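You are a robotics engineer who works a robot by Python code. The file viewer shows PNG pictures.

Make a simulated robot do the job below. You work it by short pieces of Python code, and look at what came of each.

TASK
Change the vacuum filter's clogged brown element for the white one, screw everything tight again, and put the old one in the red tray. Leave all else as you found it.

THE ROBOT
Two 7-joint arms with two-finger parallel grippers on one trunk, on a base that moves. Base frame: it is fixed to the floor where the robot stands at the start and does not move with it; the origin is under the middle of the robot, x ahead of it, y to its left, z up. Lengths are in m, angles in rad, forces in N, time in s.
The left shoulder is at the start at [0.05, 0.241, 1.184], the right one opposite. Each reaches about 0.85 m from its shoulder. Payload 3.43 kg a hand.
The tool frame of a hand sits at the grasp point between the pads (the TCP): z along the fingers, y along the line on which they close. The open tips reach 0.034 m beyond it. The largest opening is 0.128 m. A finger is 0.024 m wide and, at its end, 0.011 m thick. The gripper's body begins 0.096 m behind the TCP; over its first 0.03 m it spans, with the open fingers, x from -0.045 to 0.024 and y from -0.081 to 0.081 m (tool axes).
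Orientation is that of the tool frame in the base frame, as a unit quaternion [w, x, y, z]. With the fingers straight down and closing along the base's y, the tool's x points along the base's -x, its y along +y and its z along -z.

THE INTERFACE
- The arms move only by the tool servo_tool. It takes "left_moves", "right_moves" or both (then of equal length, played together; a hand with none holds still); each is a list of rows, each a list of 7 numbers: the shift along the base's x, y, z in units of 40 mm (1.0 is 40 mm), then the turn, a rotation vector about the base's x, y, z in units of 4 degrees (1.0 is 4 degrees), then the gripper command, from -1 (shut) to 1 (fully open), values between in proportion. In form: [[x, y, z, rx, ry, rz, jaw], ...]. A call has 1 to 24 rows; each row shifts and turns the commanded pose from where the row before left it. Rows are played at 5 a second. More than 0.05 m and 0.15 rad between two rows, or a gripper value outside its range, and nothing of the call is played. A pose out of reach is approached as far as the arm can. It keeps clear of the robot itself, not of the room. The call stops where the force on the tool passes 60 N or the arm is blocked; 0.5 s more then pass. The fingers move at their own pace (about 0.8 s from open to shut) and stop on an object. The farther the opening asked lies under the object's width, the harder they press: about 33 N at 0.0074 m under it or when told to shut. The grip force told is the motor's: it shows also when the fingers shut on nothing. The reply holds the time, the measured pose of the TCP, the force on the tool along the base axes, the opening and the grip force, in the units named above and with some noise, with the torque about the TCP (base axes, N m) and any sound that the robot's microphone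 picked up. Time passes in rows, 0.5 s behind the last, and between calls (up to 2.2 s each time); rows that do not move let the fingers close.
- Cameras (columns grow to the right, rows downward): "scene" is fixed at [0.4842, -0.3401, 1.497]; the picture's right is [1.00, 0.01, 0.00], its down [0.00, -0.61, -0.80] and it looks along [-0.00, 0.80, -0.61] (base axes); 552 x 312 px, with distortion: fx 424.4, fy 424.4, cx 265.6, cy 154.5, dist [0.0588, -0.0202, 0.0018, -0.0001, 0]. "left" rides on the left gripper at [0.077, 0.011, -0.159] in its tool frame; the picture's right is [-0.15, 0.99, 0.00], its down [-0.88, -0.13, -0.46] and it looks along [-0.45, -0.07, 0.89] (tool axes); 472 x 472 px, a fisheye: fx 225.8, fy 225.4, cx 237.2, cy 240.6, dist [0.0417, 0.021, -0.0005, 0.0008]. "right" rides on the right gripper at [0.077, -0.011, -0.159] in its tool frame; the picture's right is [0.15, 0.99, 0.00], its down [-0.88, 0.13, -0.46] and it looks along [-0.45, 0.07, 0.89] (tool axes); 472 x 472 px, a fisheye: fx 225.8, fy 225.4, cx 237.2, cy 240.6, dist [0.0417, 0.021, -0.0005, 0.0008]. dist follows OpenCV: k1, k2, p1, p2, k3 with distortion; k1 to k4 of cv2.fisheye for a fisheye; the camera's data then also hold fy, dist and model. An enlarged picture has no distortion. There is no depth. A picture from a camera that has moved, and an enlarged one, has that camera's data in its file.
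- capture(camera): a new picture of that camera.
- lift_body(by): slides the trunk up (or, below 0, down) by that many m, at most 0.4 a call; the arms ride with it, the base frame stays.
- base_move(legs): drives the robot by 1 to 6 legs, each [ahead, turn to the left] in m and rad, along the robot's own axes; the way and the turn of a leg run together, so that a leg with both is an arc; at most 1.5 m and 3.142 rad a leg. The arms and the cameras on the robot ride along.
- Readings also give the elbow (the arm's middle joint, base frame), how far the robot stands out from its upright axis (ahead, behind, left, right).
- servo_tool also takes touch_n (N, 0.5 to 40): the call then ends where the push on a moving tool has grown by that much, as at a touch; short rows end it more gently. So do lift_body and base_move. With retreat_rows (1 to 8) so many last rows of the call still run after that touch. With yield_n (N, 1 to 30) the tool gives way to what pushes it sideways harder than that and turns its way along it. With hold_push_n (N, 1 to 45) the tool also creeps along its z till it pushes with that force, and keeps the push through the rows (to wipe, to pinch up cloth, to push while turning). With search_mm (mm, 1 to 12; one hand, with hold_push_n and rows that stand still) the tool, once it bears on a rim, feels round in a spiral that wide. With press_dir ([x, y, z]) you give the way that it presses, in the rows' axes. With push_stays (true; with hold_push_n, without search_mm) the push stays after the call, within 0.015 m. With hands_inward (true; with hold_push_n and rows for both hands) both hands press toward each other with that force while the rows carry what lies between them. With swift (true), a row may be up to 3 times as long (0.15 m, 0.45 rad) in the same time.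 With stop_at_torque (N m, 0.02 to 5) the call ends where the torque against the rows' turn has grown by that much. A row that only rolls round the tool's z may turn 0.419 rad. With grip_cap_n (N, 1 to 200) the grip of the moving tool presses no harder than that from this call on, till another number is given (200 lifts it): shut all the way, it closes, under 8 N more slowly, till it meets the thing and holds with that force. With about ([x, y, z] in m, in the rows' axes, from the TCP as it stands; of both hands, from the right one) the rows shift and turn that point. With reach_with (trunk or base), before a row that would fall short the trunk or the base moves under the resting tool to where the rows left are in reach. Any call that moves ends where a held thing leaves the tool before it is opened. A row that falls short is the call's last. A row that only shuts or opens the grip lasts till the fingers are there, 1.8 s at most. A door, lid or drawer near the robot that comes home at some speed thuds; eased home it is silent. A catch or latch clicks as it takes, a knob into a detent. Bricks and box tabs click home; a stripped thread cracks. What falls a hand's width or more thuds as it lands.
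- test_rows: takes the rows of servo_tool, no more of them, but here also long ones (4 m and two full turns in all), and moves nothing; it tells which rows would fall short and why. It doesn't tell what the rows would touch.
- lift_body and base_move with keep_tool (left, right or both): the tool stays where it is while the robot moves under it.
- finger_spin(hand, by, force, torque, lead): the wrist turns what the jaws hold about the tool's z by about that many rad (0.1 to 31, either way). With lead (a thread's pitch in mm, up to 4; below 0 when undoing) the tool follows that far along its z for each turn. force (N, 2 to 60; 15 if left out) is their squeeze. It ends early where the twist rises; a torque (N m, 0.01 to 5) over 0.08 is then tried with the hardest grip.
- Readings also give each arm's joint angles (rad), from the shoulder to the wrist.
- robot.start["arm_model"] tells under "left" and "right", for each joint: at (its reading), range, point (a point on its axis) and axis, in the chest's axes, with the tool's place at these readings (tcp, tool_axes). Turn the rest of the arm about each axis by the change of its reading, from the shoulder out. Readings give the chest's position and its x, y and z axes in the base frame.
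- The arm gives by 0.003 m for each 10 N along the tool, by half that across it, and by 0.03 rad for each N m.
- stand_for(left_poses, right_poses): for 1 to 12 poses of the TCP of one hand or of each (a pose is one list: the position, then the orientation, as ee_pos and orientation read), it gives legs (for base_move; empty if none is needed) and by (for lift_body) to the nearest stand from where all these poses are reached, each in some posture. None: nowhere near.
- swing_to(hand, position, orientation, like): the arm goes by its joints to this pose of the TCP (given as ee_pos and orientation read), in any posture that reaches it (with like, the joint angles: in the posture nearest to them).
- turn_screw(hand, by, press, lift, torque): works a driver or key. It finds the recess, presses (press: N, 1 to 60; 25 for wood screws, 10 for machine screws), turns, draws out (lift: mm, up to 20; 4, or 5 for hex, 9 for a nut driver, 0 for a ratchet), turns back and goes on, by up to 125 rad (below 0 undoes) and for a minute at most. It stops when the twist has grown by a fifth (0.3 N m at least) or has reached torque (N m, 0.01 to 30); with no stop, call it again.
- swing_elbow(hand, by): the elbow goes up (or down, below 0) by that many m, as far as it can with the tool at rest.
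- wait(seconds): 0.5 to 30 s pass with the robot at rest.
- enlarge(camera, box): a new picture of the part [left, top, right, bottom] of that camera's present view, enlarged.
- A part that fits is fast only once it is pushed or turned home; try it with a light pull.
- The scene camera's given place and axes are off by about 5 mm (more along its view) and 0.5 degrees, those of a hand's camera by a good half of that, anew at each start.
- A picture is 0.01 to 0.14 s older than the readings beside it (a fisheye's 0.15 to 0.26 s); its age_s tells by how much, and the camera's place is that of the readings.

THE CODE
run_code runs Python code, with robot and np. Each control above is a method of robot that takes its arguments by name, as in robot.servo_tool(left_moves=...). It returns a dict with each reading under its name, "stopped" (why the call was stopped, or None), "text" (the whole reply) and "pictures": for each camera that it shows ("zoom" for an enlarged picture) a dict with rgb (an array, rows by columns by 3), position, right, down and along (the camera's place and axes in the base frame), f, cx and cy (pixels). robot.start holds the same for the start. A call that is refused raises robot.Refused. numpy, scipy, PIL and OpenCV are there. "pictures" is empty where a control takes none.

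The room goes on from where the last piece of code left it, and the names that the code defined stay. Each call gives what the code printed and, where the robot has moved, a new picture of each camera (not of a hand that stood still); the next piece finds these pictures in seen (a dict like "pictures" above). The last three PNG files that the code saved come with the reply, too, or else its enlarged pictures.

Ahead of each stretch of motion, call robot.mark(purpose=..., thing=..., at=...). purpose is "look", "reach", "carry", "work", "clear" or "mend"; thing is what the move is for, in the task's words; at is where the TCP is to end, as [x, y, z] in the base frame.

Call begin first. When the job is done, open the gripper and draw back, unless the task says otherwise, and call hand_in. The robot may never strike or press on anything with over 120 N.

Request:
begin()

```text
The code runs in /workdir/runs/start0.
clock: 0.0
left_ee_pos: [0.3381, 0.3245, 1.1704]
left_orientation: [0.0, 0.0, 1.0, 0.0]
left_contact_force: [-0.4, -0.1, -0.8]
left_wrist_torque: [0.0, -0.02, 0.03]
left_grip_width: 0.1279
left_gripper_force: 0.2
left_joint angles: [-0.122, 2.182, 0.562, 1.958, 2.285, -1.662, 0.637]
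left_elbow: [0.0915, 0.4904, 1.3693]
right_ee_pos: [0.3716, -0.0125, 1.1253]
right_orientation: [0.0, 0.0, 1.0, 0.001]
right_contact_force: [-0.4, 0.9, 0.4]
right_wrist_torque: [0.01, 0.02, 0.0]
right_grip_width: 0.1279
right_gripper_force: 0.2
right_joint angles: [1.778, 0.225, -1.229, 1.7, -1.306, 1.918, -1.587]
right_elbow: [0.3473, -0.2908, 1.256]
trunk travel left (down, up): [-0.355, 0.046]
robot x, y, heading: [0.0024, -0.0046, 0.001]
stands out: [0.421, 0.28, 0.564, 0.352]
chest position: [-0.0007, -0.0005, 1.1833]
chest axes: [[1.0, 0.0, 0.0], [0.0, 1.0, 0.0], [0.0, 0.0, 1.0]]
at 0 s; pictures: scene, right, left
```

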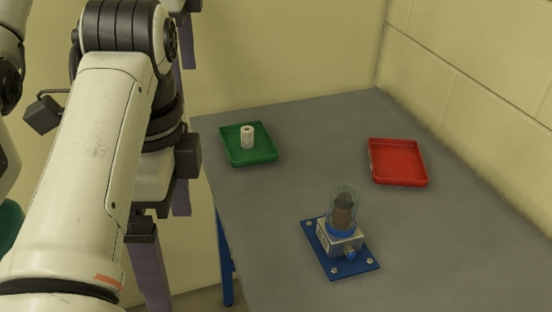

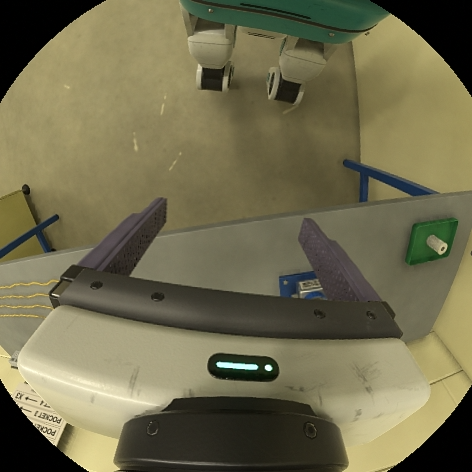

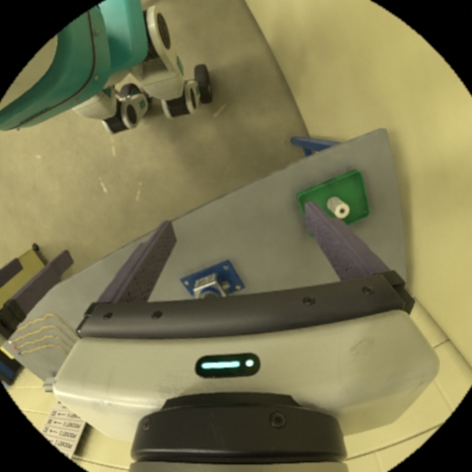

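```python
from PIL import Image
import cv2
def save(p,name,scale=1):
    im=Image.fromarray(p['rgb'])
    if scale!=1: im=im.resize((int(im.width*scale),int(im.height*scale)),Image.LANCZOS)
    im.save(name)
print(robot.start.keys())
for k,v in robot.start['pictures'].items():
    print(k,{a:b for a,b in v.items() if a!='rgb'})
print(robot.start['arm_model'])
z1=robot.enlarge(camera='scene',box=[290,175,400,285])['pictures']['zoom']
z2=robot.enlarge(camera='scene',box=[210,110,290,175])['pictures']['zoom']
z3=robot.enlarge(camera='scene',box=[315,178,375,245])['pictures']['zoom']
for z in (z1,z2,z3): print(z['rgb'].shape,{a:b for a,b in z.items() if a!='rgb'})
```

```text
dict_keys(['stopped', 'text', 'clock', 'left_ee_pos', 'left_orientation', 'left_contact_force', 'left_wrist_torque', 'left_grip_width', 'left_gripper_force', 'left_joint angles', 'left_elbow', 'right_ee_pos', 'right_orientation', 'right_contact_force', 'right_wrist_torque', 'right_grip_width', 'right_gripper_force', 'right_joint angles', 'right_elbow', 'trunk travel left (down, up)', 'robot x, y, heading', 'stands out', 'chest position', 'chest axes', 'pictures', 'arm_model'])
scene {'position': array([ 0.4842, -0.3401,  1.497 ]), 'right': array([1.    , 0.0052, 0.    ]), 'down': array([ 0.0032, -0.606 , -0.7955]), 'along': array([-0.0042,  0.7955, -0.606 ]), 'f': 424.4, 'cx': 265.6, 'cy': 154.5, 'fy': 424.4, 'dist': array([ 0.0588, -0.0202,  0.0018, -0.0001,  0.    ]), 'model': 'radial', 'age_s': 0.032}
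right {'position': array([ 0.2948, -0.0247,  1.2842]), 'right': array([-0.146 ,  0.9893,  0.0025]), 'down': array([0.8804, 0.1287, 0.4565]), 'along': array([ 0.4513,  0.0688, -0.8897]), 'f': 225.8, 'cx': 237.2, 'cy': 240.6, 'fy': 225.4, 'dist': array([ 0.0417,  0.021 , -0.0005,  0.0008]), 'model': 'fisheye', 'age_s': 0.204}
left {'position': array([0.2614, 0.3365, 1.3296]), 'right': array([ 1.452e-01,  9.894e-01, -3.000e-04]), 'down': array([ 0.8809, -0.1291,  0.4552]), 'along': array([ 0.4503, -0.0664, -0.8904]), 'f': 225.8, 'cx': 237.2, 'cy': 240.6, 'fy': 225.4, 'dist': array([ 0.0417,  0.021 , -0.0005,  0.0008]), 'model': 'fisheye', 'age_s': 0.233}
{'left': {'at': [-0.12217, 2.18219, 0.5613, 1.95774, 2.28464, -1.66086, 0.63705], 'range': [[-1.15192, 2.96706], [-0.40143, 2.56563], [-2.56563, 2.56563], [0.03491, 2.51327], [-2.86234, 2.86234], [-2.00713, 2.00713], [-3.00197, 3.00197]], 'point': [[0.05, 0.1768, 0.0], [0.05, 0.2412, 0.0], [0.0565, 0.3173, 0.053], [0.0896, 0.4889, 0.1832], [0.1745, 0.4449, 0.2049], [0.3379, 0.3241, 0.2233], [0.3379, 0.3241, 0.1683]], 'axis': [[0.0, -1.0, 0.0], [0.9925, 0.0, -0.1219], [-0.0699, -0.8188, -0.5698], [0.4439, 0.4859, -0.7529], [-0.8009, 0.592, -0.0901], [-0.5944, -0.8042, 0.0002], [0.0, 0.0002, 1.0]], 'slides': [False, False, False, False, False, False, False], 'tcp': [0.3379, 0.3241, -0.0127], 'tool_axes': [[-1.0, -0.0006, 0.0], [-0.0006, 1.0, -0.0002], [0.0, -0.0002, -1.0]]}, 'right': {'at': [1.77779, 0.22602, -1.22924, 1.69908, -1.30603, 1.91864, -1.58598], 'range': [[-1.15192, 2.96706], [-0.40143, 2.56563], [-2.56563, 2.56563], [0.03491, 2.51327], [-2.86234, 2.86234], [-2.00713, 2.00713], [-3.00197, 3.00197]], 'point': [[0.05, -0.1767, 0.0], [0.05, -0.2411, 0.0], [0.1387, -0.262, 0.0186], [0.3484, -0.2922, 0.0695], [0.3691,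 -0.2041, 0.1073], [0.3721, -0.0125, 0.1772], [0.3721, -0.0124, 0.1222]], 'axis': [[0.0, -1.0, 0.0], [0.2056, 0.0, -0.9786], [0.9538, -0.224, 0.2004], [-0.2672, -0.3264, 0.9067], [0.0146, 0.9394, 0.3425], [-0.9999, 0.0156, -0.0004], [0.0004, 0.0016, -1.0]], 'slides': [False, False, False, False, False, False, False], 'tcp': [0.3722, -0.0121, -0.0588], 'tool_axes': [[-1.0, 0.0005, -0.0004], [0.0005, 1.0, 0.0016], [0.0004, 0.0016, -1.0]]}}
(315, 552, 3) {'position': array([ 0.4842, -0.3401,  1.497 ]), 'right': array([1.    , 0.0052, 0.    ]), 'down': array([ 0.0032, -0.606 , -0.7955]), 'along': array([-0.0042,  0.7955, -0.606 ]), 'f': 1221.7, 'cx': 48.7, 'cy': -58.6, 'age_s': 0.032}
(315, 552, 3) {'position': array([ 0.4842, -0.3401,  1.497 ]), 'right': array([1.    , 0.0052, 0.    ]), 'down': array([ 0.0032, -0.606 , -0.7955]), 'along': array([-0.0042,  0.7955, -0.606 ]), 'f': 2053.6, 'cx': 351.2, 'cy': 215.2, 'age_s': 0.032}
(315, 552, 3) {'position': array([ 0.4842, -0.3401,  1.497 ]), 'right': array([1.    , 0.0052, 0.    ]), 'down': array([ 0.0032, -0.606 , -0.7955]), 'along': array([-0.0042,  0.7955, -0.606 ]), 'f': 2000.7, 'cx': -96.8, 'cy': -110.2, 'age_s': 0.032}
at 0 s; pictures: 002_zoom.png, 003_zoom.png, 004_zoom.png
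```

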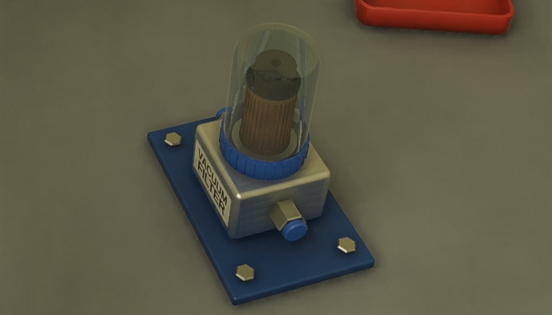

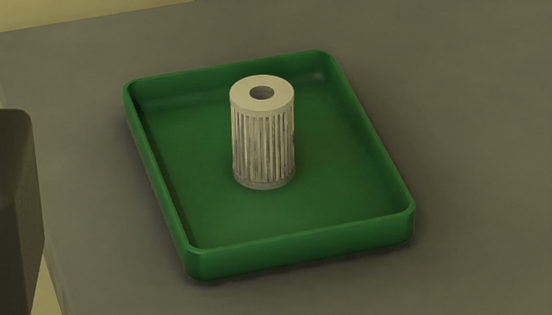

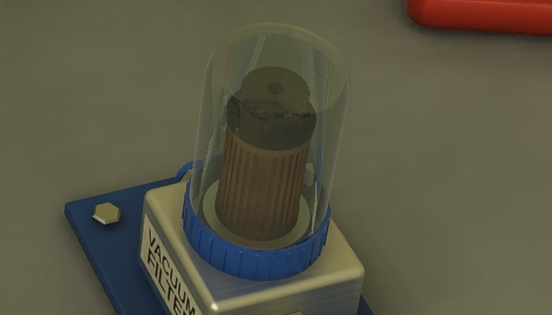

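```python
def zoom(cam,box,name=None,scale=2,gain=1.0):
    z=robot.enlarge(camera=cam,box=box)['pictures']['zoom']
    if name:
        im=Image.fromarray(np.clip(z['rgb'].astype(float)*gain,0,255).astype(np.uint8))
        im=im.resize((int(im.width*scale),int(im.height*scale)),Image.LANCZOS); im.save(name)
    print(cam,z['rgb'].shape,z['f'],z['cx'],z['cy'])
    return z
za=zoom('scene',[320,180,368,232],'a.png',2.5,1.8)
zb=zoom('right',[268,250,348,330],'b.png',2)
zc=zoom('left',[172,240,252,320],'c.png',2)
```

```text
scene (315, 552, 3) 2572.7 -197.6 -153.7
right (472, 472, 3) 1130.5 -155.1 -40.9
left (472, 472, 3) 1250.5 385.1 3.2
at 0 s; pictures: a.png, b.png, c.png
```

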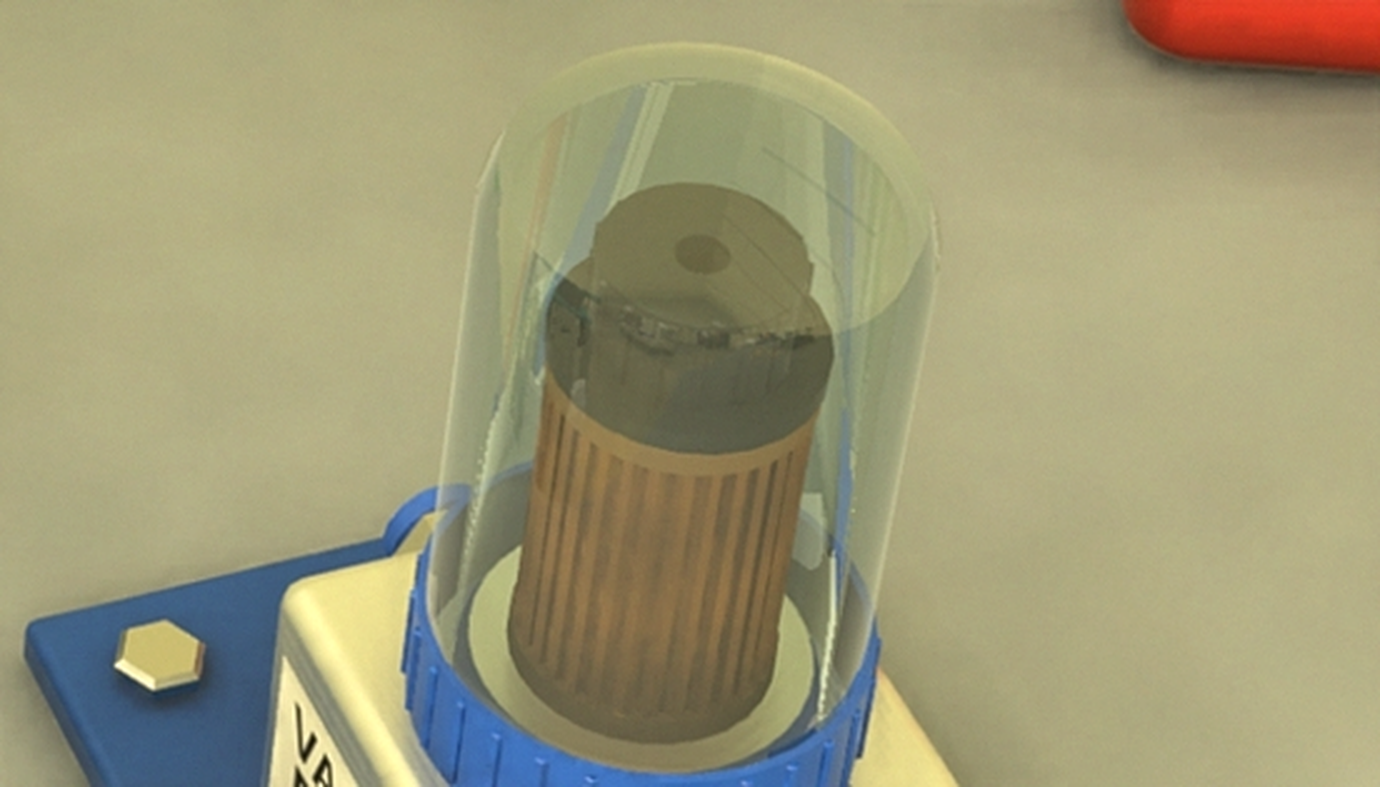

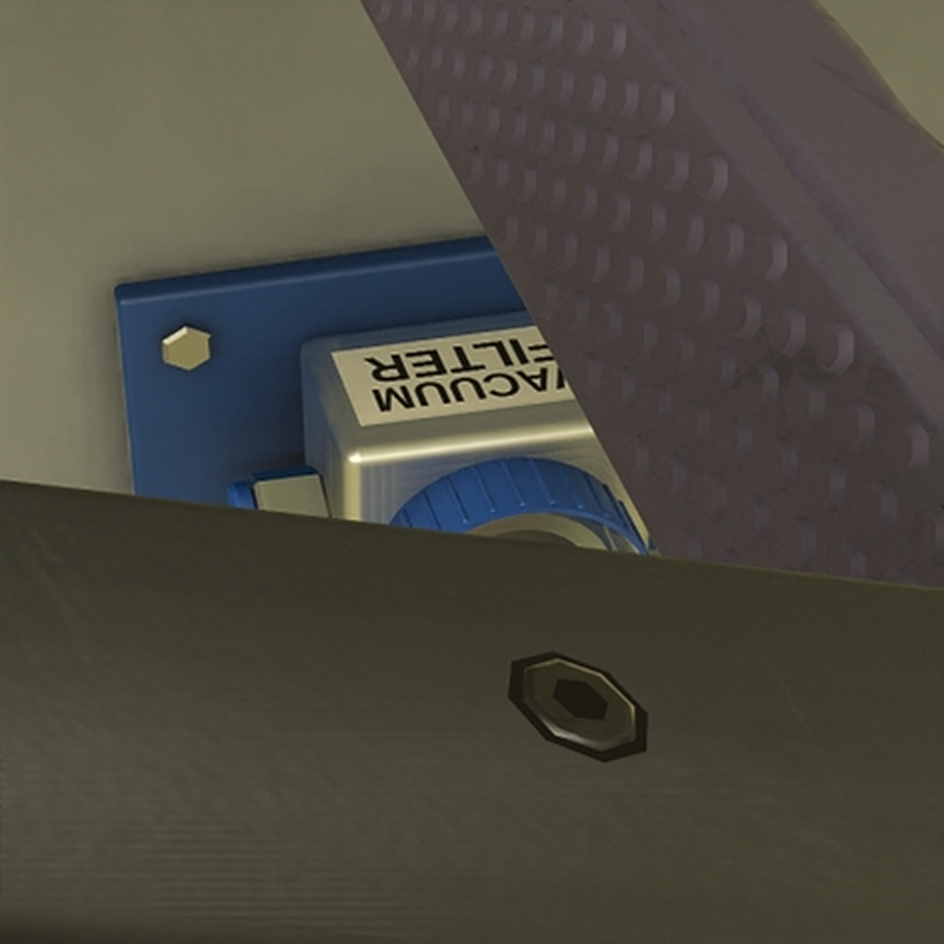

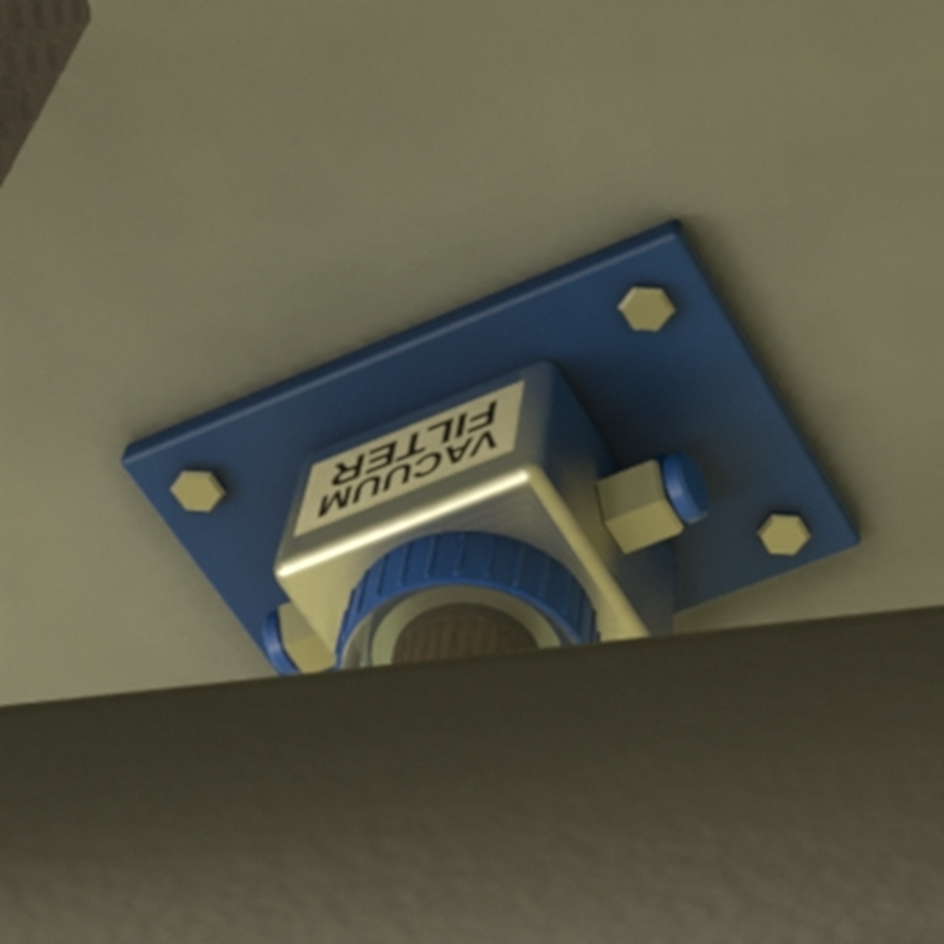

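```python
def ray(p,u,v):
    m=p.get('model')
    if m=='fisheye':
        K=np.array([[p['f'],0,p['cx']],[0,p['fy'],p['cy']],[0,0,1]])
        x,y=cv2.fisheye.undistortPoints(np.array([[[u,v]]],float),K,np.array(p['dist'],float))[0,0]
    elif m=='radial':
        K=np.array([[p['f'],0,p['cx']],[0,p['fy'],p['cy']],[0,0,1]])
        x,y=cv2.undistortPoints(np.array([[[u,v]]],float),K,np.array(p['dist'],float))[0,0]
    else:
        x=(u-p['cx'])/p['f']; y=(v-p['cy'])/p['f']
    d=np.array(p['along'])+x*np.array(p['right'])+y*np.array(p['down'])
    return np.array(p['position']),d/np.linalg.norm(d)
def rs(p,u,v,s): return ray(p,(u+.5)/s-.5,(v+.5)/s-.5)
def proj(p,X):
    X=np.atleast_2d(X)-np.array(p['position'])
    c=np.stack([X@p['right'],X@p['down'],X@p['along']],1)
    m=p.get('model')
    if m in('fisheye','radial'):
        K=np.array([[p['f'],0,p['cx']],[0,p['fy'],p['cy']],[0,0,1]])
        if m=='fisheye': return cv2.fisheye.projectPoints(c.reshape(-1,1,3),np.zeros(3),np.zeros(3),K,np.array(p['dist'],float))[0].reshape(-1,2)
        return cv2.projectPoints(c,np.zeros(3),np.zeros(3),K,np.array(p['dist'],float))[0].reshape(-1,2)
    return c[:,:2]/c[:,2:]*p['f']+[p['cx'],p['cy']]
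def tri(*rays):
    A=np.zeros((3,3));b=np.zeros(3)
    for o,d in rays:
        M=np.eye(3)-np.outer(d,d);A+=M;b+=M@o
    X=np.linalg.solve(A,b)
    return X.round(4),[round(float(np.linalg.norm(np.cross(X-o,d))),4) for o,d in rays]
def onz(r,z):
    o,d=r; return o+d*(z-o[2])/d[2]
print('A',tri(ray(z1,173,138),rs(zc,647,309,2)))
print('B',tri(ray(z1,245,271.5),rs(zc,197,492,2),rs(zb,186,349,2)))
print('B',tri(rs(zc,197,492,2),rs(zb,186,349,2)))
print('B',tri(ray(z1,245,271.5),rs(zb,186,349,2)))
print('B',tri(ray(z1,245,271.5),rs(zc,197,492,2)))
zd=zoom('right',[400,210,466,276],'a.png',2)
ze=zoom('left',[295,160,375,240],'b.png',2)
zf=zoom('scene',[228,118,268,156],'c.png',2.5,1.5)
```

```text
A (array([0.5688, 0.2634, 0.8627]), [0.0002, 0.0002])
B (array([0.6071, 0.1467, 0.8582]), [0.0045, 0.0025, 0.0063])
B (array([0.6154, 0.1447, 0.8463]), [0.0002, 0.0002])
B (array([0.6023, 0.1395, 0.8688]), [0.004, 0.004])
B (array([0.6059, 0.1503, 0.8603]), [0.0004, 0.0004])
right (472, 472, 3) 796.7 -675.4 223.5
left (472, 472, 3) 1045.1 -273.0 455.4
scene (315, 552, 3) 3517.3 421.9 302.2
at 0 s; pictures: a.png, b.png, c.png
```

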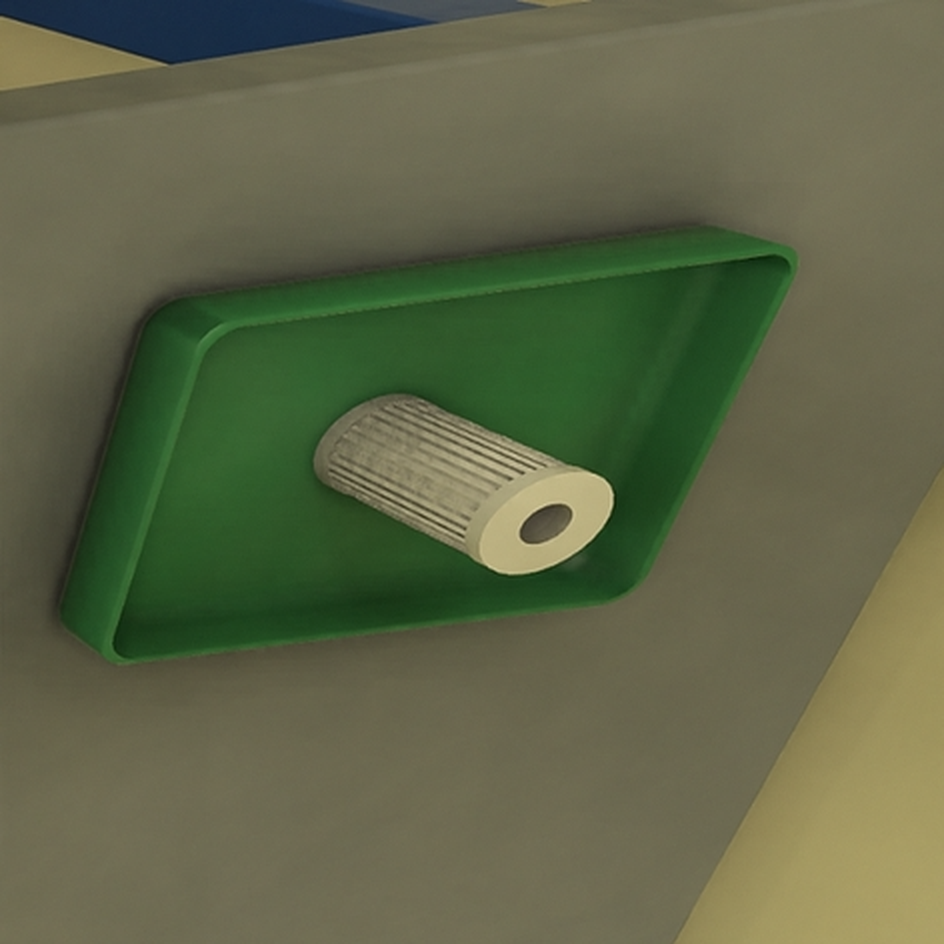

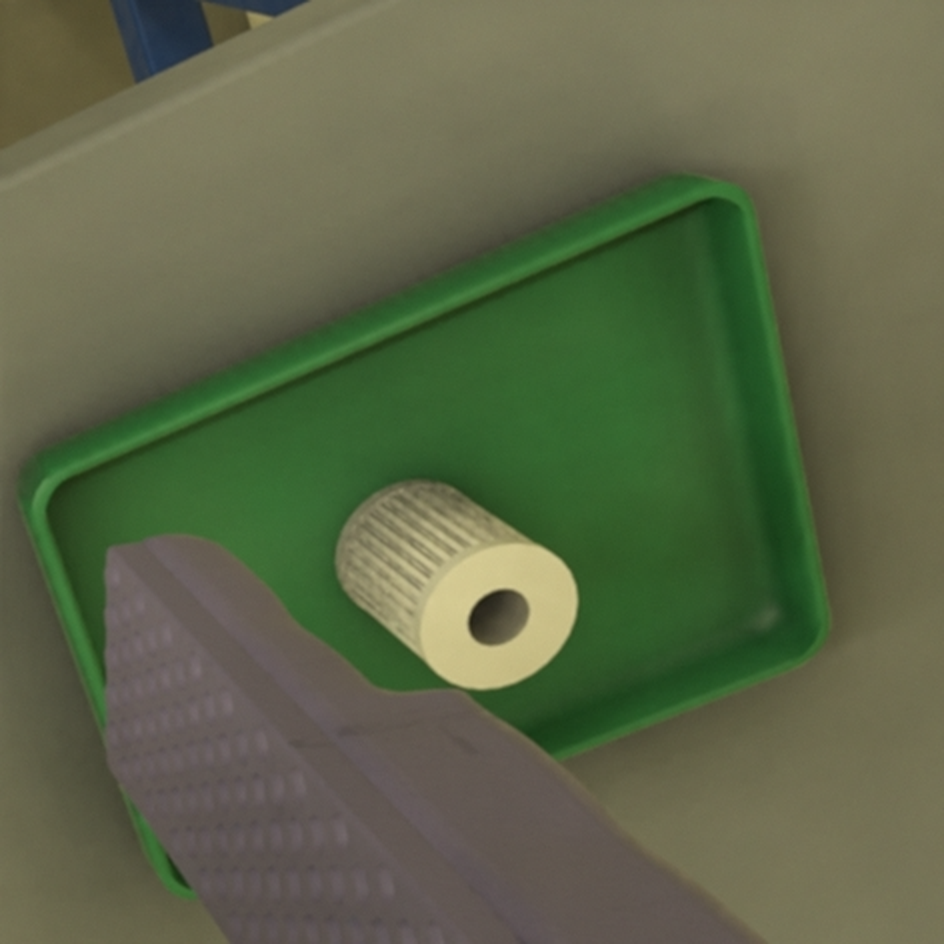

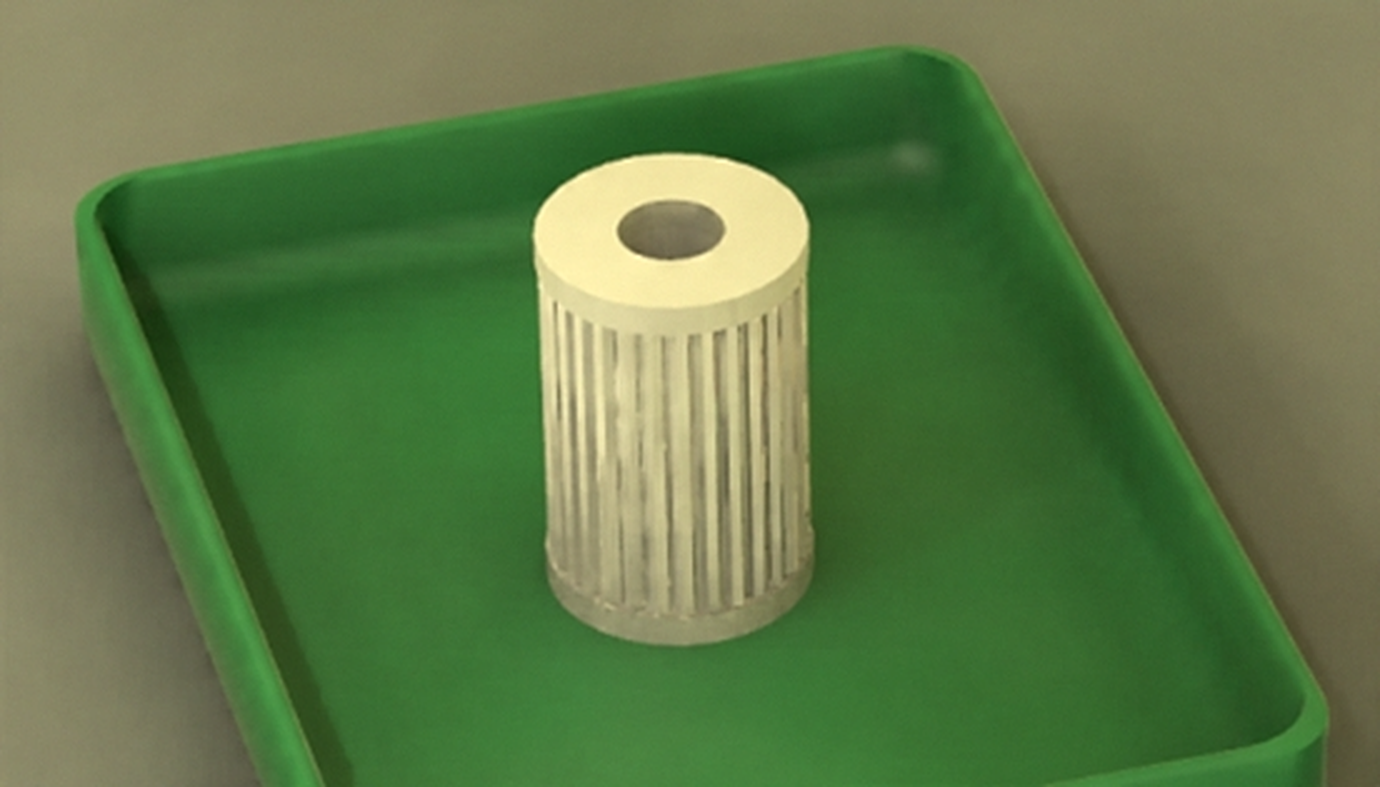

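```python
Wr=[rs(zd,546,523,2),rs(ze,499,617,2),rs(zf,671,229.5,2.5)]
print('W',tri(*Wr),tri(*Wr[:2]),tri(*Wr[1:]),tri(Wr[0],Wr[2]))
W=tri(*Wr)[0]
dep=(W-zf['position'])@zf['along']; print('dia',275/2.5/zf['f']*dep,'hole',108/2.5/zf['f']*dep)
def zon(r,xy):
    o,d=r; t=((np.array(xy)-o[:2])@d[:2])/(d[:2]@d[:2]); return (o+t*d).round(4)
print('bottom',zon(rs(zf,680,566,2.5),W[:2]))
for zz in (0.860,0.8615):
    A=onz(ray(z1,173,138),zz);B=onz(ray(z1,245,271.5),zz);C=onz(ray(z1,346.5,244),zz)
    print(A,B,C,(A+C)/2,np.linalg.norm(A-B),np.linalg.norm(B-C))
    A2=onz(rs(zc,647,309,2),zz);B2=onz(rs(zc,197,492,2),zz);D2=onz(rs(zc,783,536,2),zz)
    print(A2,B2,D2,(B2+D2)/2,np.linalg.norm(A2-B2),np.linalg.norm(A2-D2))
F=(A+C)/2
for n,(u,v,w) in dict(nuttop=(702,255,220),flange=(690,338,288),elbot=(643,636,268),seat=(641,640,345),bowltop=(712,190,450)).items():
    X=zon(rs(za,u,v,2.5),F[:2]);dep=(X-za['position'])@za['along']; print(n,X,w/2.5/za['f']*dep)
for n,(u,v,w) in dict(collartop=(257,203,145),collarbot=(254,225,143)).items():
    X=zon(ray(z3,u,v),F[:2]);dep=(X-za['position'])@za['along']; print(n,X,w/z3['f']*dep)
S=robot.start['pictures']['scene']
for u,v in [(369,139),(416,141),(428,181),(374,179)]: print('red',onz(ray(S,u,v),0.868))
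for u,v in [(191,117),(375,87),(250,311),(551,240)]: print('table',onz(ray(S,u,v),0.85))
for u,v in [(219,127),(260,120),(278,154),(233,163)]: print('green',onz(ray(S,u,v),0.868))
zg=zoom('scene',[355,125,440,195],'a.png',2,1.5)
save(robot.start['pictures']['right'],'b.png',2)
save(robot.start['pictures']['scene'],'c.png',2)
```

```text
W (array([0.4358, 0.5325, 0.9063]), [0.0058, 0.0026, 0.0045]) (array([0.4403, 0.5387, 0.8959]), [0.0021, 0.0021]) (array([0.4345, 0.5306, 0.913 ]), [0.0009, 0.0009]) (array([0.4339, 0.5225, 0.912 ]), [0.0048, 0.0048])
dia 0.032910268046512946 hole 0.012924759814630541
bottom [0.4335 0.5324 0.8615]
[0.56929807 0.26608773 0.86      ] [0.60628792 0.15075523 0.86      ] [0.67485629 0.17286366 0.86      ] [0.62207718 0.2194757  0.86      ] 0.12111909369377362 0.07204446106300234
[0.57030127 0.26290084 0.86      ] [0.60559301 0.15007606 0.86      ] [0.63831716 0.28396007 0.86      ] [0.62195509 0.21701807 0.86      ] 0.11821564214167926 0.07120149352962538
[0.56909768 0.26466029 0.8615    ] [0.60600043 0.14959937 0.8615    ] [0.67440734 0.17165574 0.8615    ] [0.62175251 0.21815802 0.8615    ] 0.12083388389700656 0.07187481162564834
[0.56931457 0.26313593 0.8615    ] [0.60449359 0.15067154 0.8615    ] [0.63711321 0.2841279  0.8615    ] [0.6208034  0.21739972 0.8615    ] 0.11783803681115856 0.07097406116102553
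nuttop [0.6221 0.2181 0.9778] 0.025931186131301746
flange [0.6222 0.218  0.9643] 0.03430902681229837
elbot [0.6221 0.2181 0.9135] 0.03321253757686478
seat [0.6219 0.2181 0.9128] 0.04277774496832123
bowltop [0.6221 0.2181 0.9881] 0.05260435247016754
collartop [0.622  0.2181 0.9157] 0.05767075788474035
collarbot [0.6221 0.2181 0.9032] 0.05741669213775179
red [0.744244   0.55265565 0.868     ]
red [0.86080959 0.54444875 0.868     ]
red [0.84475241 0.38978275 0.868     ]
red [0.72587771 0.39547818 0.868     ]
table [0.26694423 0.68399632 0.85      ]
table [0.82380551 0.86362202 0.85      ]
table [0.45572992 0.0740886  0.85      ]
table [1.03903217 0.23749922 0.85      ]
green [0.35473234 0.60621639 0.868     ]
green [0.46368788 0.64139683 0.868     ]
green [0.51020245 0.48777389 0.868     ]
green [0.40236376 0.45179433 0.868     ]
scene (315, 552, 3) 1913.6 -314.7 132.6
at 0 s; pictures: a.png, b.png, c.png
```

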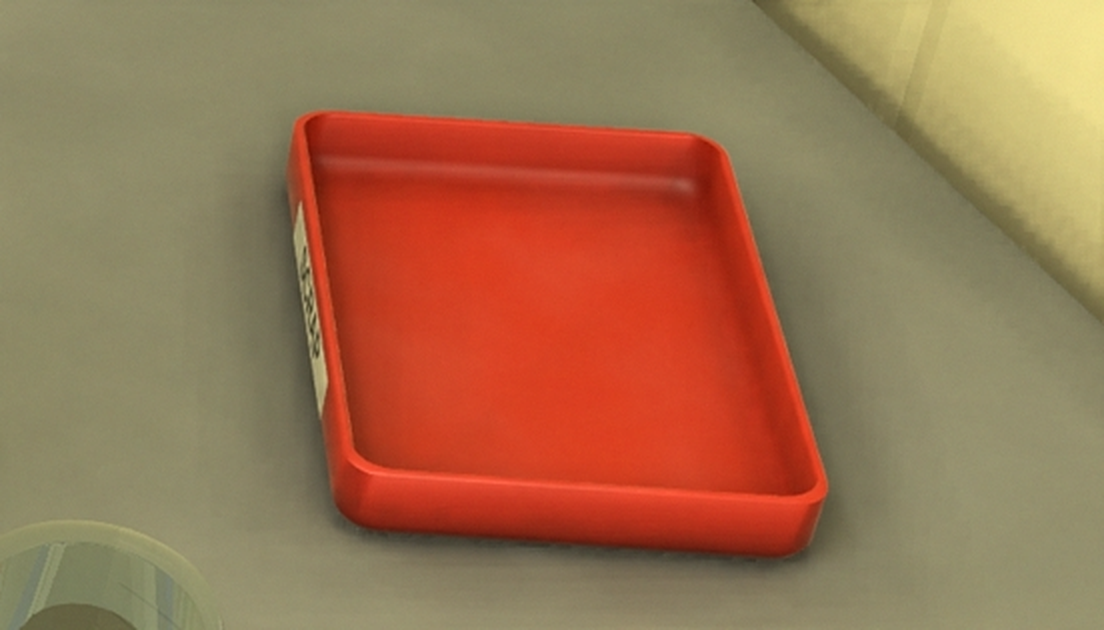

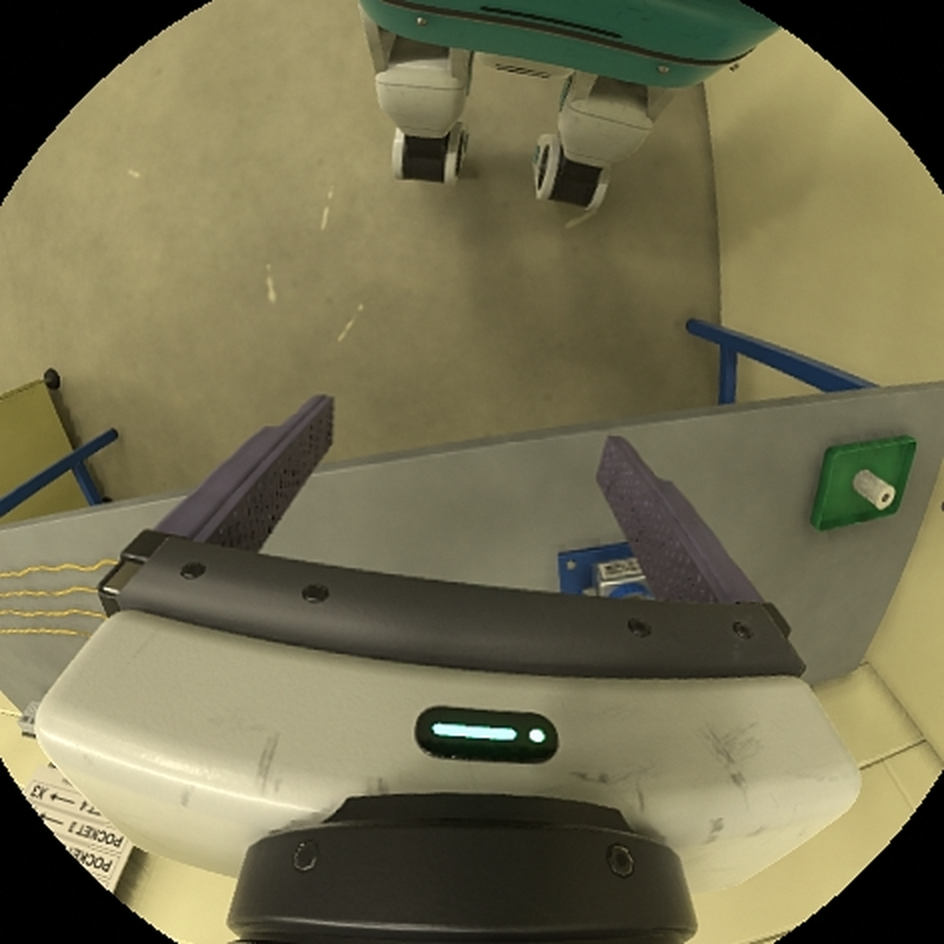

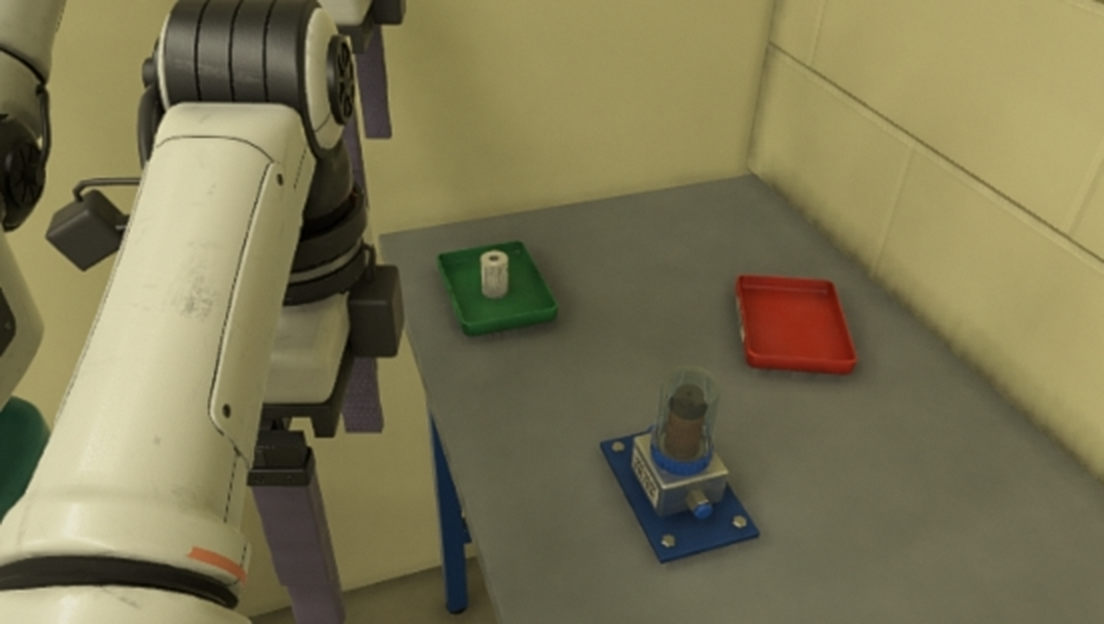

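```python
from scipy.spatial.transform import Rotation as Rot
R0=robot.start['pictures']['right'];L0=robot.start['pictures']['left']
th=0.30;nv=np.array([np.cos(th),np.sin(th),0]);lv=np.array([-np.sin(th),np.cos(th),0])
def nl(X): return np.round([X@nv,X@lv,X[2]],3)
for u,v in [(705,100),(716,200),(720,300)]: print('wall R',nl(onz(rs(R0,u,v,2),0)))
for u,v in [(262,30),(290,90),(305,130)]: print('wall L',nl(onz(ray(L0,u,v),0)))
for u,v in [(350,590),(440,566)]: print('wall S',nl(onz(rs(S,u,v,2),0)))
for u,v in [(20,522),(350,463),(580,427),(900,385)]: print('edge R',nl(onz(rs(R0,u,v,2),0.85)))
for u,v in [(400,32),(520,62),(660,88),(740,55)]: print('trunk',onz(rs(R0,u,v,2),0.85).round(3),onz(rs(R0,u,v,2),0.75).round(3))
for u,v in [(430,182),(580,208)]: print('wheel',onz(rs(R0,u,v,2),0.05).round(3))
for u,v in [(692,325),(112,435)]: print('foot',nl(onz(rs(R0,u,v,2),0.0)))
def quat(yaw):
    q=(Rot.from_euler('z',yaw)*Rot.from_quat([0,1,0,0])).as_quat(); return [q[3],q[0],q[1],q[2]]
print(robot.stand_for(left_poses=[[0.622,0.218,0.95]+quat(0.0),[0.622,0.218,1.05]+quat(0.0),[0.78,0.46,0.89]+quat(0.0),[0.435,0.532,0.89]+quat(0.3)],right_poses=[[0.622,0.218,0.96]+quat(0.3),[0.622,0.218,1.08]+quat(0.3),[0.65,0.05,0.91]+quat(0.3)])['text'])
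```

```text
wall R [-0.149  0.601  0.   ]
wall R [0.142 0.605 0.   ]
wall R [0.437 0.606 0.   ]
wall L [-0.132  0.622  0.   ]
wall L [0.244 0.617 0.   ]
wall L [0.487 0.608 0.   ]
wall S [0.311 0.626 0.   ]
wall S [ 0.496  0.628 -0.   ]
edge R [ 0.454 -0.881  0.85 ]
edge R [ 0.451 -0.274  0.85 ]
edge R [ 0.448 -0.026  0.85 ]
edge R [0.441 0.416 0.85 ]
trunk [ 0.082 -0.122  0.85 ] [ 0.033 -0.144  0.75 ]
trunk [ 0.098 -0.013  0.85 ] [ 0.053 -0.01   0.75 ]
trunk [0.09  0.117 0.85 ] [0.043 0.15  0.75 ]
trunk [0.027 0.192 0.85 ] [-0.035  0.241  0.75 ]
wheel [ 0.091 -0.167  0.05 ]
wheel [0.094 0.223 0.05 ]
foot [0.507 0.509 0.   ]
foot [ 0.529 -1.499  0.   ]
legs: [[0.3, 0.0], [0.0, 0.262]]
by: 0.0
at 0 s; pictures: scene
```

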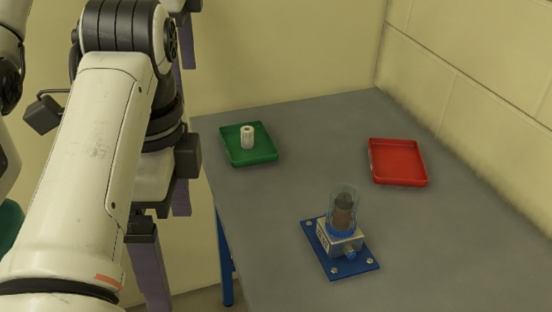

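```python
robot.mark(purpose='reach',thing="vacuum filter's bowl",at=[0.622,0.218,0.96])
r=robot.base_move(legs=[[0.26,0.2]])
print(r['text'])
```

```text
clock: 2.5
left_ee_pos: [0.5324, 0.4082, 1.1722]
left_orientation: [0.0, -0.097, 0.995, 0.0]
left_contact_force: [-0.1, 0.1, -0.6]
left_wrist_torque: [0.02, 0.03, 0.01]
left_grip_width: 0.1279
left_gripper_force: 0.1
left_joint angles: [-0.122, 2.182, 0.562, 1.958, 2.285, -1.662, 0.637]
left_elbow: [0.258, 0.5262, 1.3678]
right_ee_pos: [0.6302, 0.0848, 1.1247]
right_orientation: [0.001, -0.095, 0.995, 0.001]
right_contact_force: [-0.2, -0.1, 0.1]
right_wrist_torque: [-0.04, -0.01, 0.02]
right_grip_width: 0.1279
right_gripper_force: 0.1
right_joint angles: [1.778, 0.227, -1.229, 1.698, -1.306, 1.918, -1.587]
right_elbow: [0.6593, -0.1956, 1.2563]
trunk travel left (down, up): [-0.355, 0.046]
robot x, y, heading: [0.2608, 0.0264, 0.191]
stands out: [0.421, 0.28, 0.564, 0.352]
chest position: [0.2619, 0.0259, 1.1846]
chest axes: [[0.9815, 0.1914, 0.0], [-0.1914, 0.9815, 0.0], [0.0, 0.0, 1.0]]
at 2 s; pictures: scene, right, left
```

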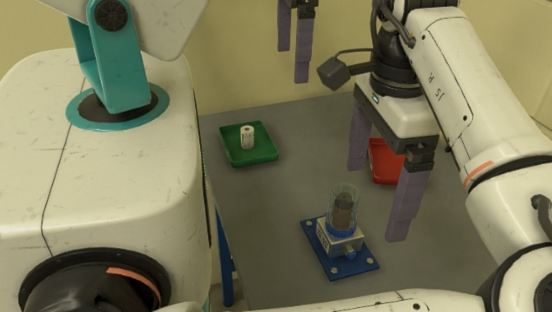

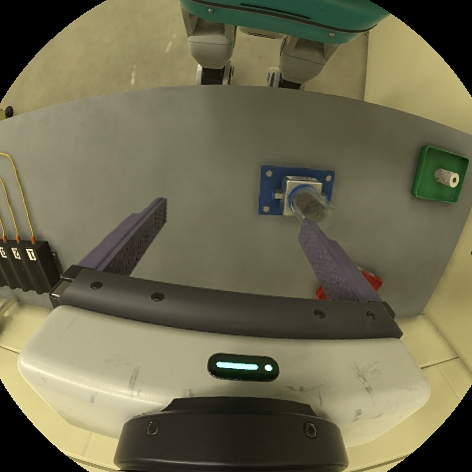

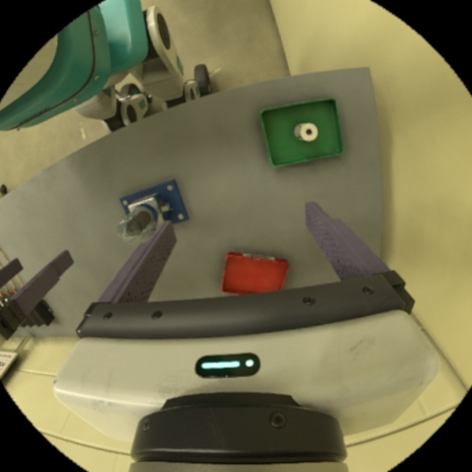

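```python
st1=r
r1f=zoom('right',[255,155,340,240],'a.png',2,1.4)
l1f=zoom('left',[110,170,194,254],'b.png',2,1.4)
l1w=zoom('left',[280,105,335,160],'c.png',2)
r1w=zoom('right',[425,155,470,200])
```

```text
right (472, 472, 3) 1103.3 -87.5 470.6
left (472, 472, 3) 1057.8 676.9 389.3
left (472, 472, 3) 1392.3 -260.7 994.3
right (472, 472, 3) 924.3 -968.8 605.9
at 2 s; pictures: a.png, b.png, c.png
```

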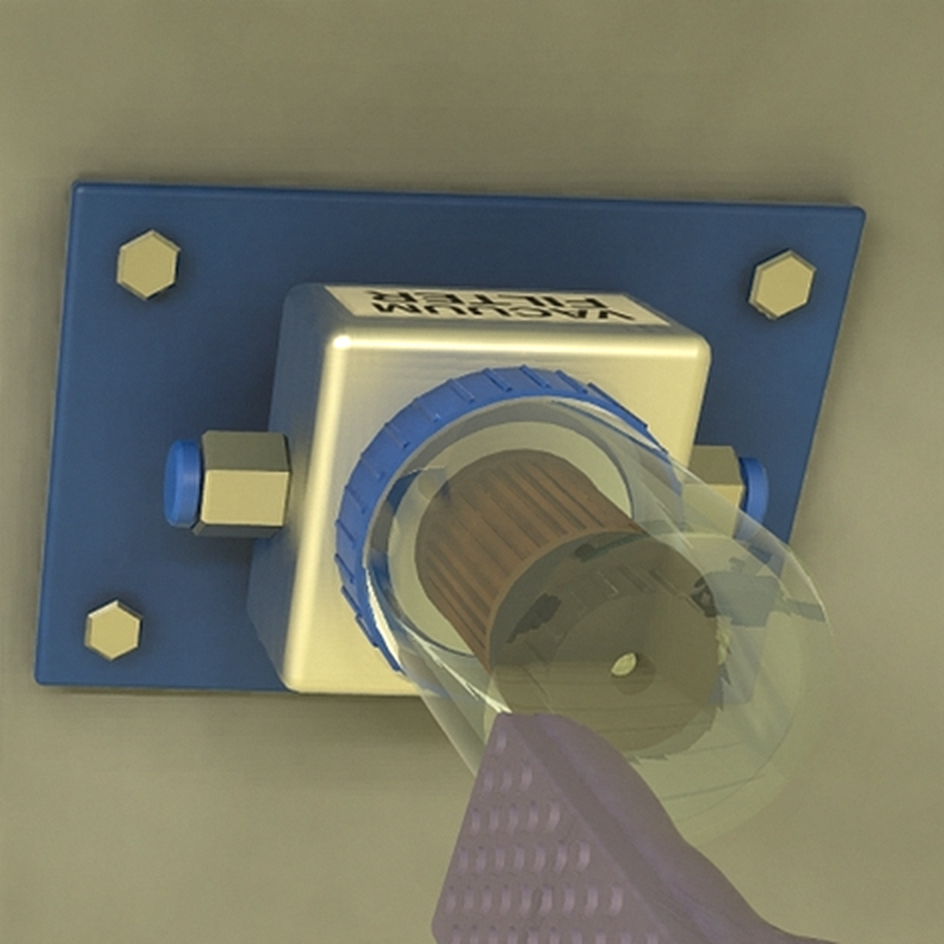

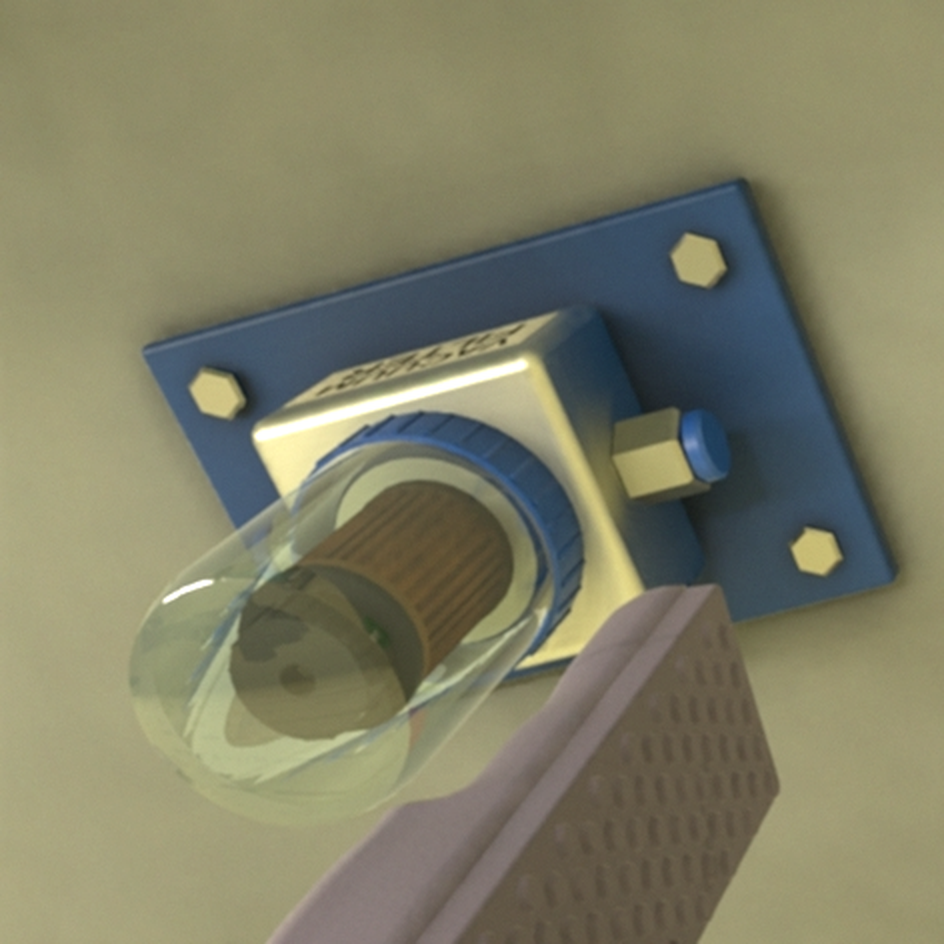

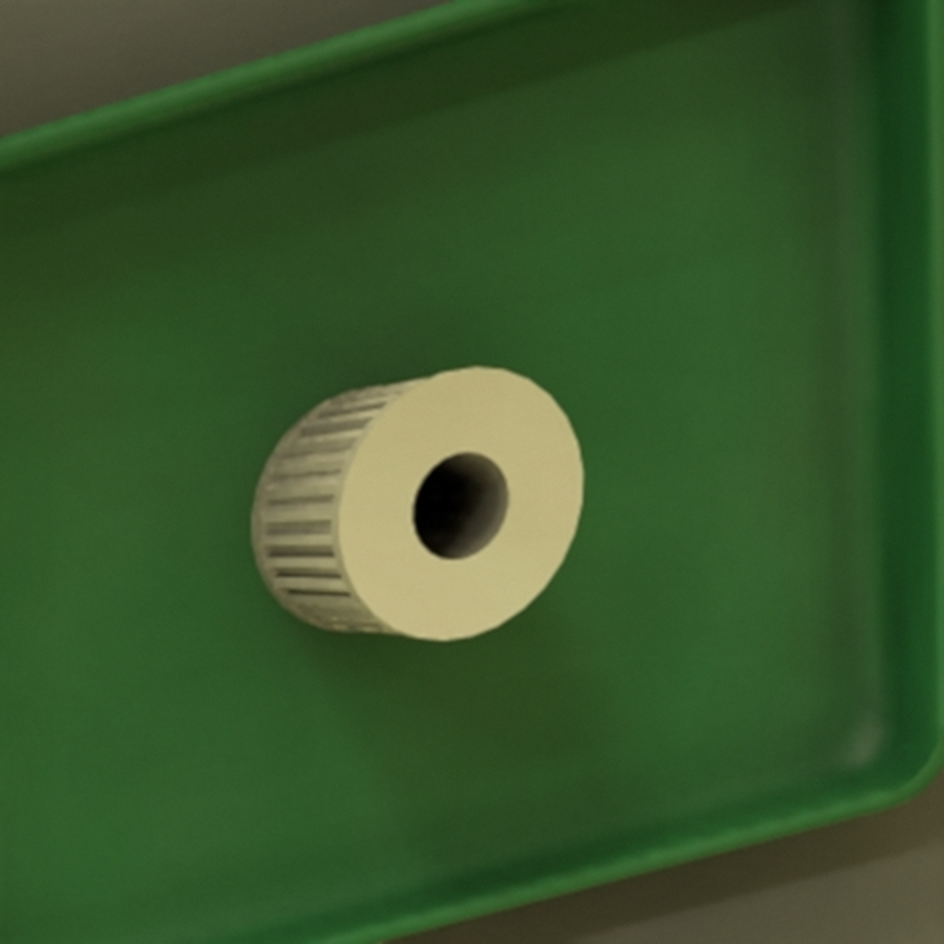

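```python
obs=dict(
A={'s':ray(z1,173,138),'l0':rs(zc,647,309,2),'r1':rs(r1f,785,285,2),'l1':rs(l1f,697,260,2)},
B={'s':ray(z1,245,271.5),'l0':rs(zc,197,492,2),'r0':rs(zb,186,349,2),'r1':rs(r1f,150,264,2),'l1':rs(l1f,215,394,2)},
C={'s':ray(z1,346.5,244),'r1':rs(r1f,114,632,2)},
D={'l0':rs(zc,783,536,2),'l1':rs(l1f,816,552,2)},
N={'s':rs(za,702,255,2.5),'r1':rs(r1f,632,673,2),'l1':rs(l1f,298,680,2)},
W={'s':Wr[2],'l0':Wr[1],'r0':Wr[0],'l1':rs(l1w,461,505,2)})
import itertools
for k,o in obs.items():
    print(k,tri(*o.values()))
    for a,b in itertools.combinations(o,2): print('    ',a,b,tri(o[a],o[b]))
for i in range(4):
    c=robot.capture(camera='right'); p=c['pictures']['right']; print(p['position'],p['along'],list(c.keys()))
```

```text
A (array([0.5713, 0.2626, 0.859 ]), [0.0039, 0.0003, 0.0046, 0.0024])
     s l0 (array([0.5688, 0.2634, 0.8627]), [0.0002, 0.0002])
     s r1 (array([0.5691, 0.2498, 0.8766]), [0.0021, 0.0021])
     s l1 (array([0.5707, 0.265 , 0.8617]), [0.0016, 0.0016])
     l0 r1 (array([0.5729, 0.261 , 0.854 ]), [0.0015, 0.0015])
     l0 l1 (array([0.5746, 0.2621, 0.8532]), [0.0003, 0.0003])
     r1 l1 (array([0.5734, 0.2616, 0.8514]), [0.0015, 0.0015])
B (array([0.6087, 0.1468, 0.8558]), [0.0061, 0.0016, 0.0055, 0.0031, 0.0026])
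     s l0 (array([0.6059, 0.1503, 0.8603]), [0.0004, 0.0004])
     s r0 (array([0.6023, 0.1395, 0.8688]), [0.004, 0.004])
     s r1 (array([0.605 , 0.1402, 0.8736]), [0.0013, 0.0013])
     s l1 (array([0.6075, 0.1514, 0.8597]), [0.0011, 0.0011])
     l0 r0 (array([0.6154, 0.1447, 0.8463]), [0.0002, 0.0002])
     l0 r1 (array([0.6102, 0.1457, 0.8517]), [0.0018, 0.0018])
     l0 l1 (array([0.6111, 0.1472, 0.8523]), [0.0001, 0.0001])
     r0 r1 (array([0.609 , 0.1427, 0.8544]), [0.0012, 0.0012])
     r0 l1 (array([0.6134, 0.1443, 0.8475]), [0.0008, 0.0008])
     r1 l1 (array([0.6107, 0.1453, 0.8491]), [0.0014, 0.0014])
C (array([0.6714, 0.1608, 0.8753]), [0.0011, 0.0011])
     s r1 (array([0.6714, 0.1608, 0.8753]), [0.0011, 0.0011])
D (array([0.644 , 0.2836, 0.8525]), [0.0005, 0.0005])
     l0 l1 (array([0.644 , 0.2836, 0.8525]), [0.0005, 0.0005])
N (array([0.6242, 0.2164, 0.9749]), [0.0037, 0.0045, 0.0019])
     s r1 (array([0.6197, 0.2033, 0.9916]), [0.0012, 0.0012])
     s l1 (array([0.6232, 0.2193, 0.977 ]), [0.0008, 0.0008])
     r1 l1 (array([0.6269, 0.2149, 0.9688]), [0.001, 0.001])
W (array([0.4379, 0.5363, 0.9031]), [0.0064, 0.0017, 0.0054, 0.004])
     s l0 (array([0.4345, 0.5306, 0.913 ]), [0.0009, 0.0009])
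     s r0 (array([0.4339, 0.5225, 0.912 ]), [0.0048, 0.0048])
     s l1 (array([0.4377, 0.5355, 0.9091]), [0.0042, 0.0042])
     l0 r0 (array([0.4403, 0.5387, 0.8959]), [0.0021, 0.0021])
     l0 l1 (array([0.4417, 0.5388, 0.8978]), [0.0004, 0.0004])
     r0 l1 (array([0.4403, 0.5412, 0.8929]), [0.0012, 0.0012])
[0.5565 0.0593 1.2855] [ 0.431   0.154  -0.8891] ['stopped', 'text', 'taken', 'pictures']
[0.5565 0.0593 1.2855] [ 0.431   0.154  -0.8891] ['stopped', 'text', 'taken', 'pictures']
[0.5565 0.0593 1.2855] [ 0.431   0.154  -0.8891] ['stopped', 'text', 'taken', 'pictures']
[0.5565 0.0593 1.2855] [ 0.431   0.154  -0.8891] ['stopped', 'text', 'taken', 'pictures']
at 2 s; pictures: none, as the robot has not moved
```

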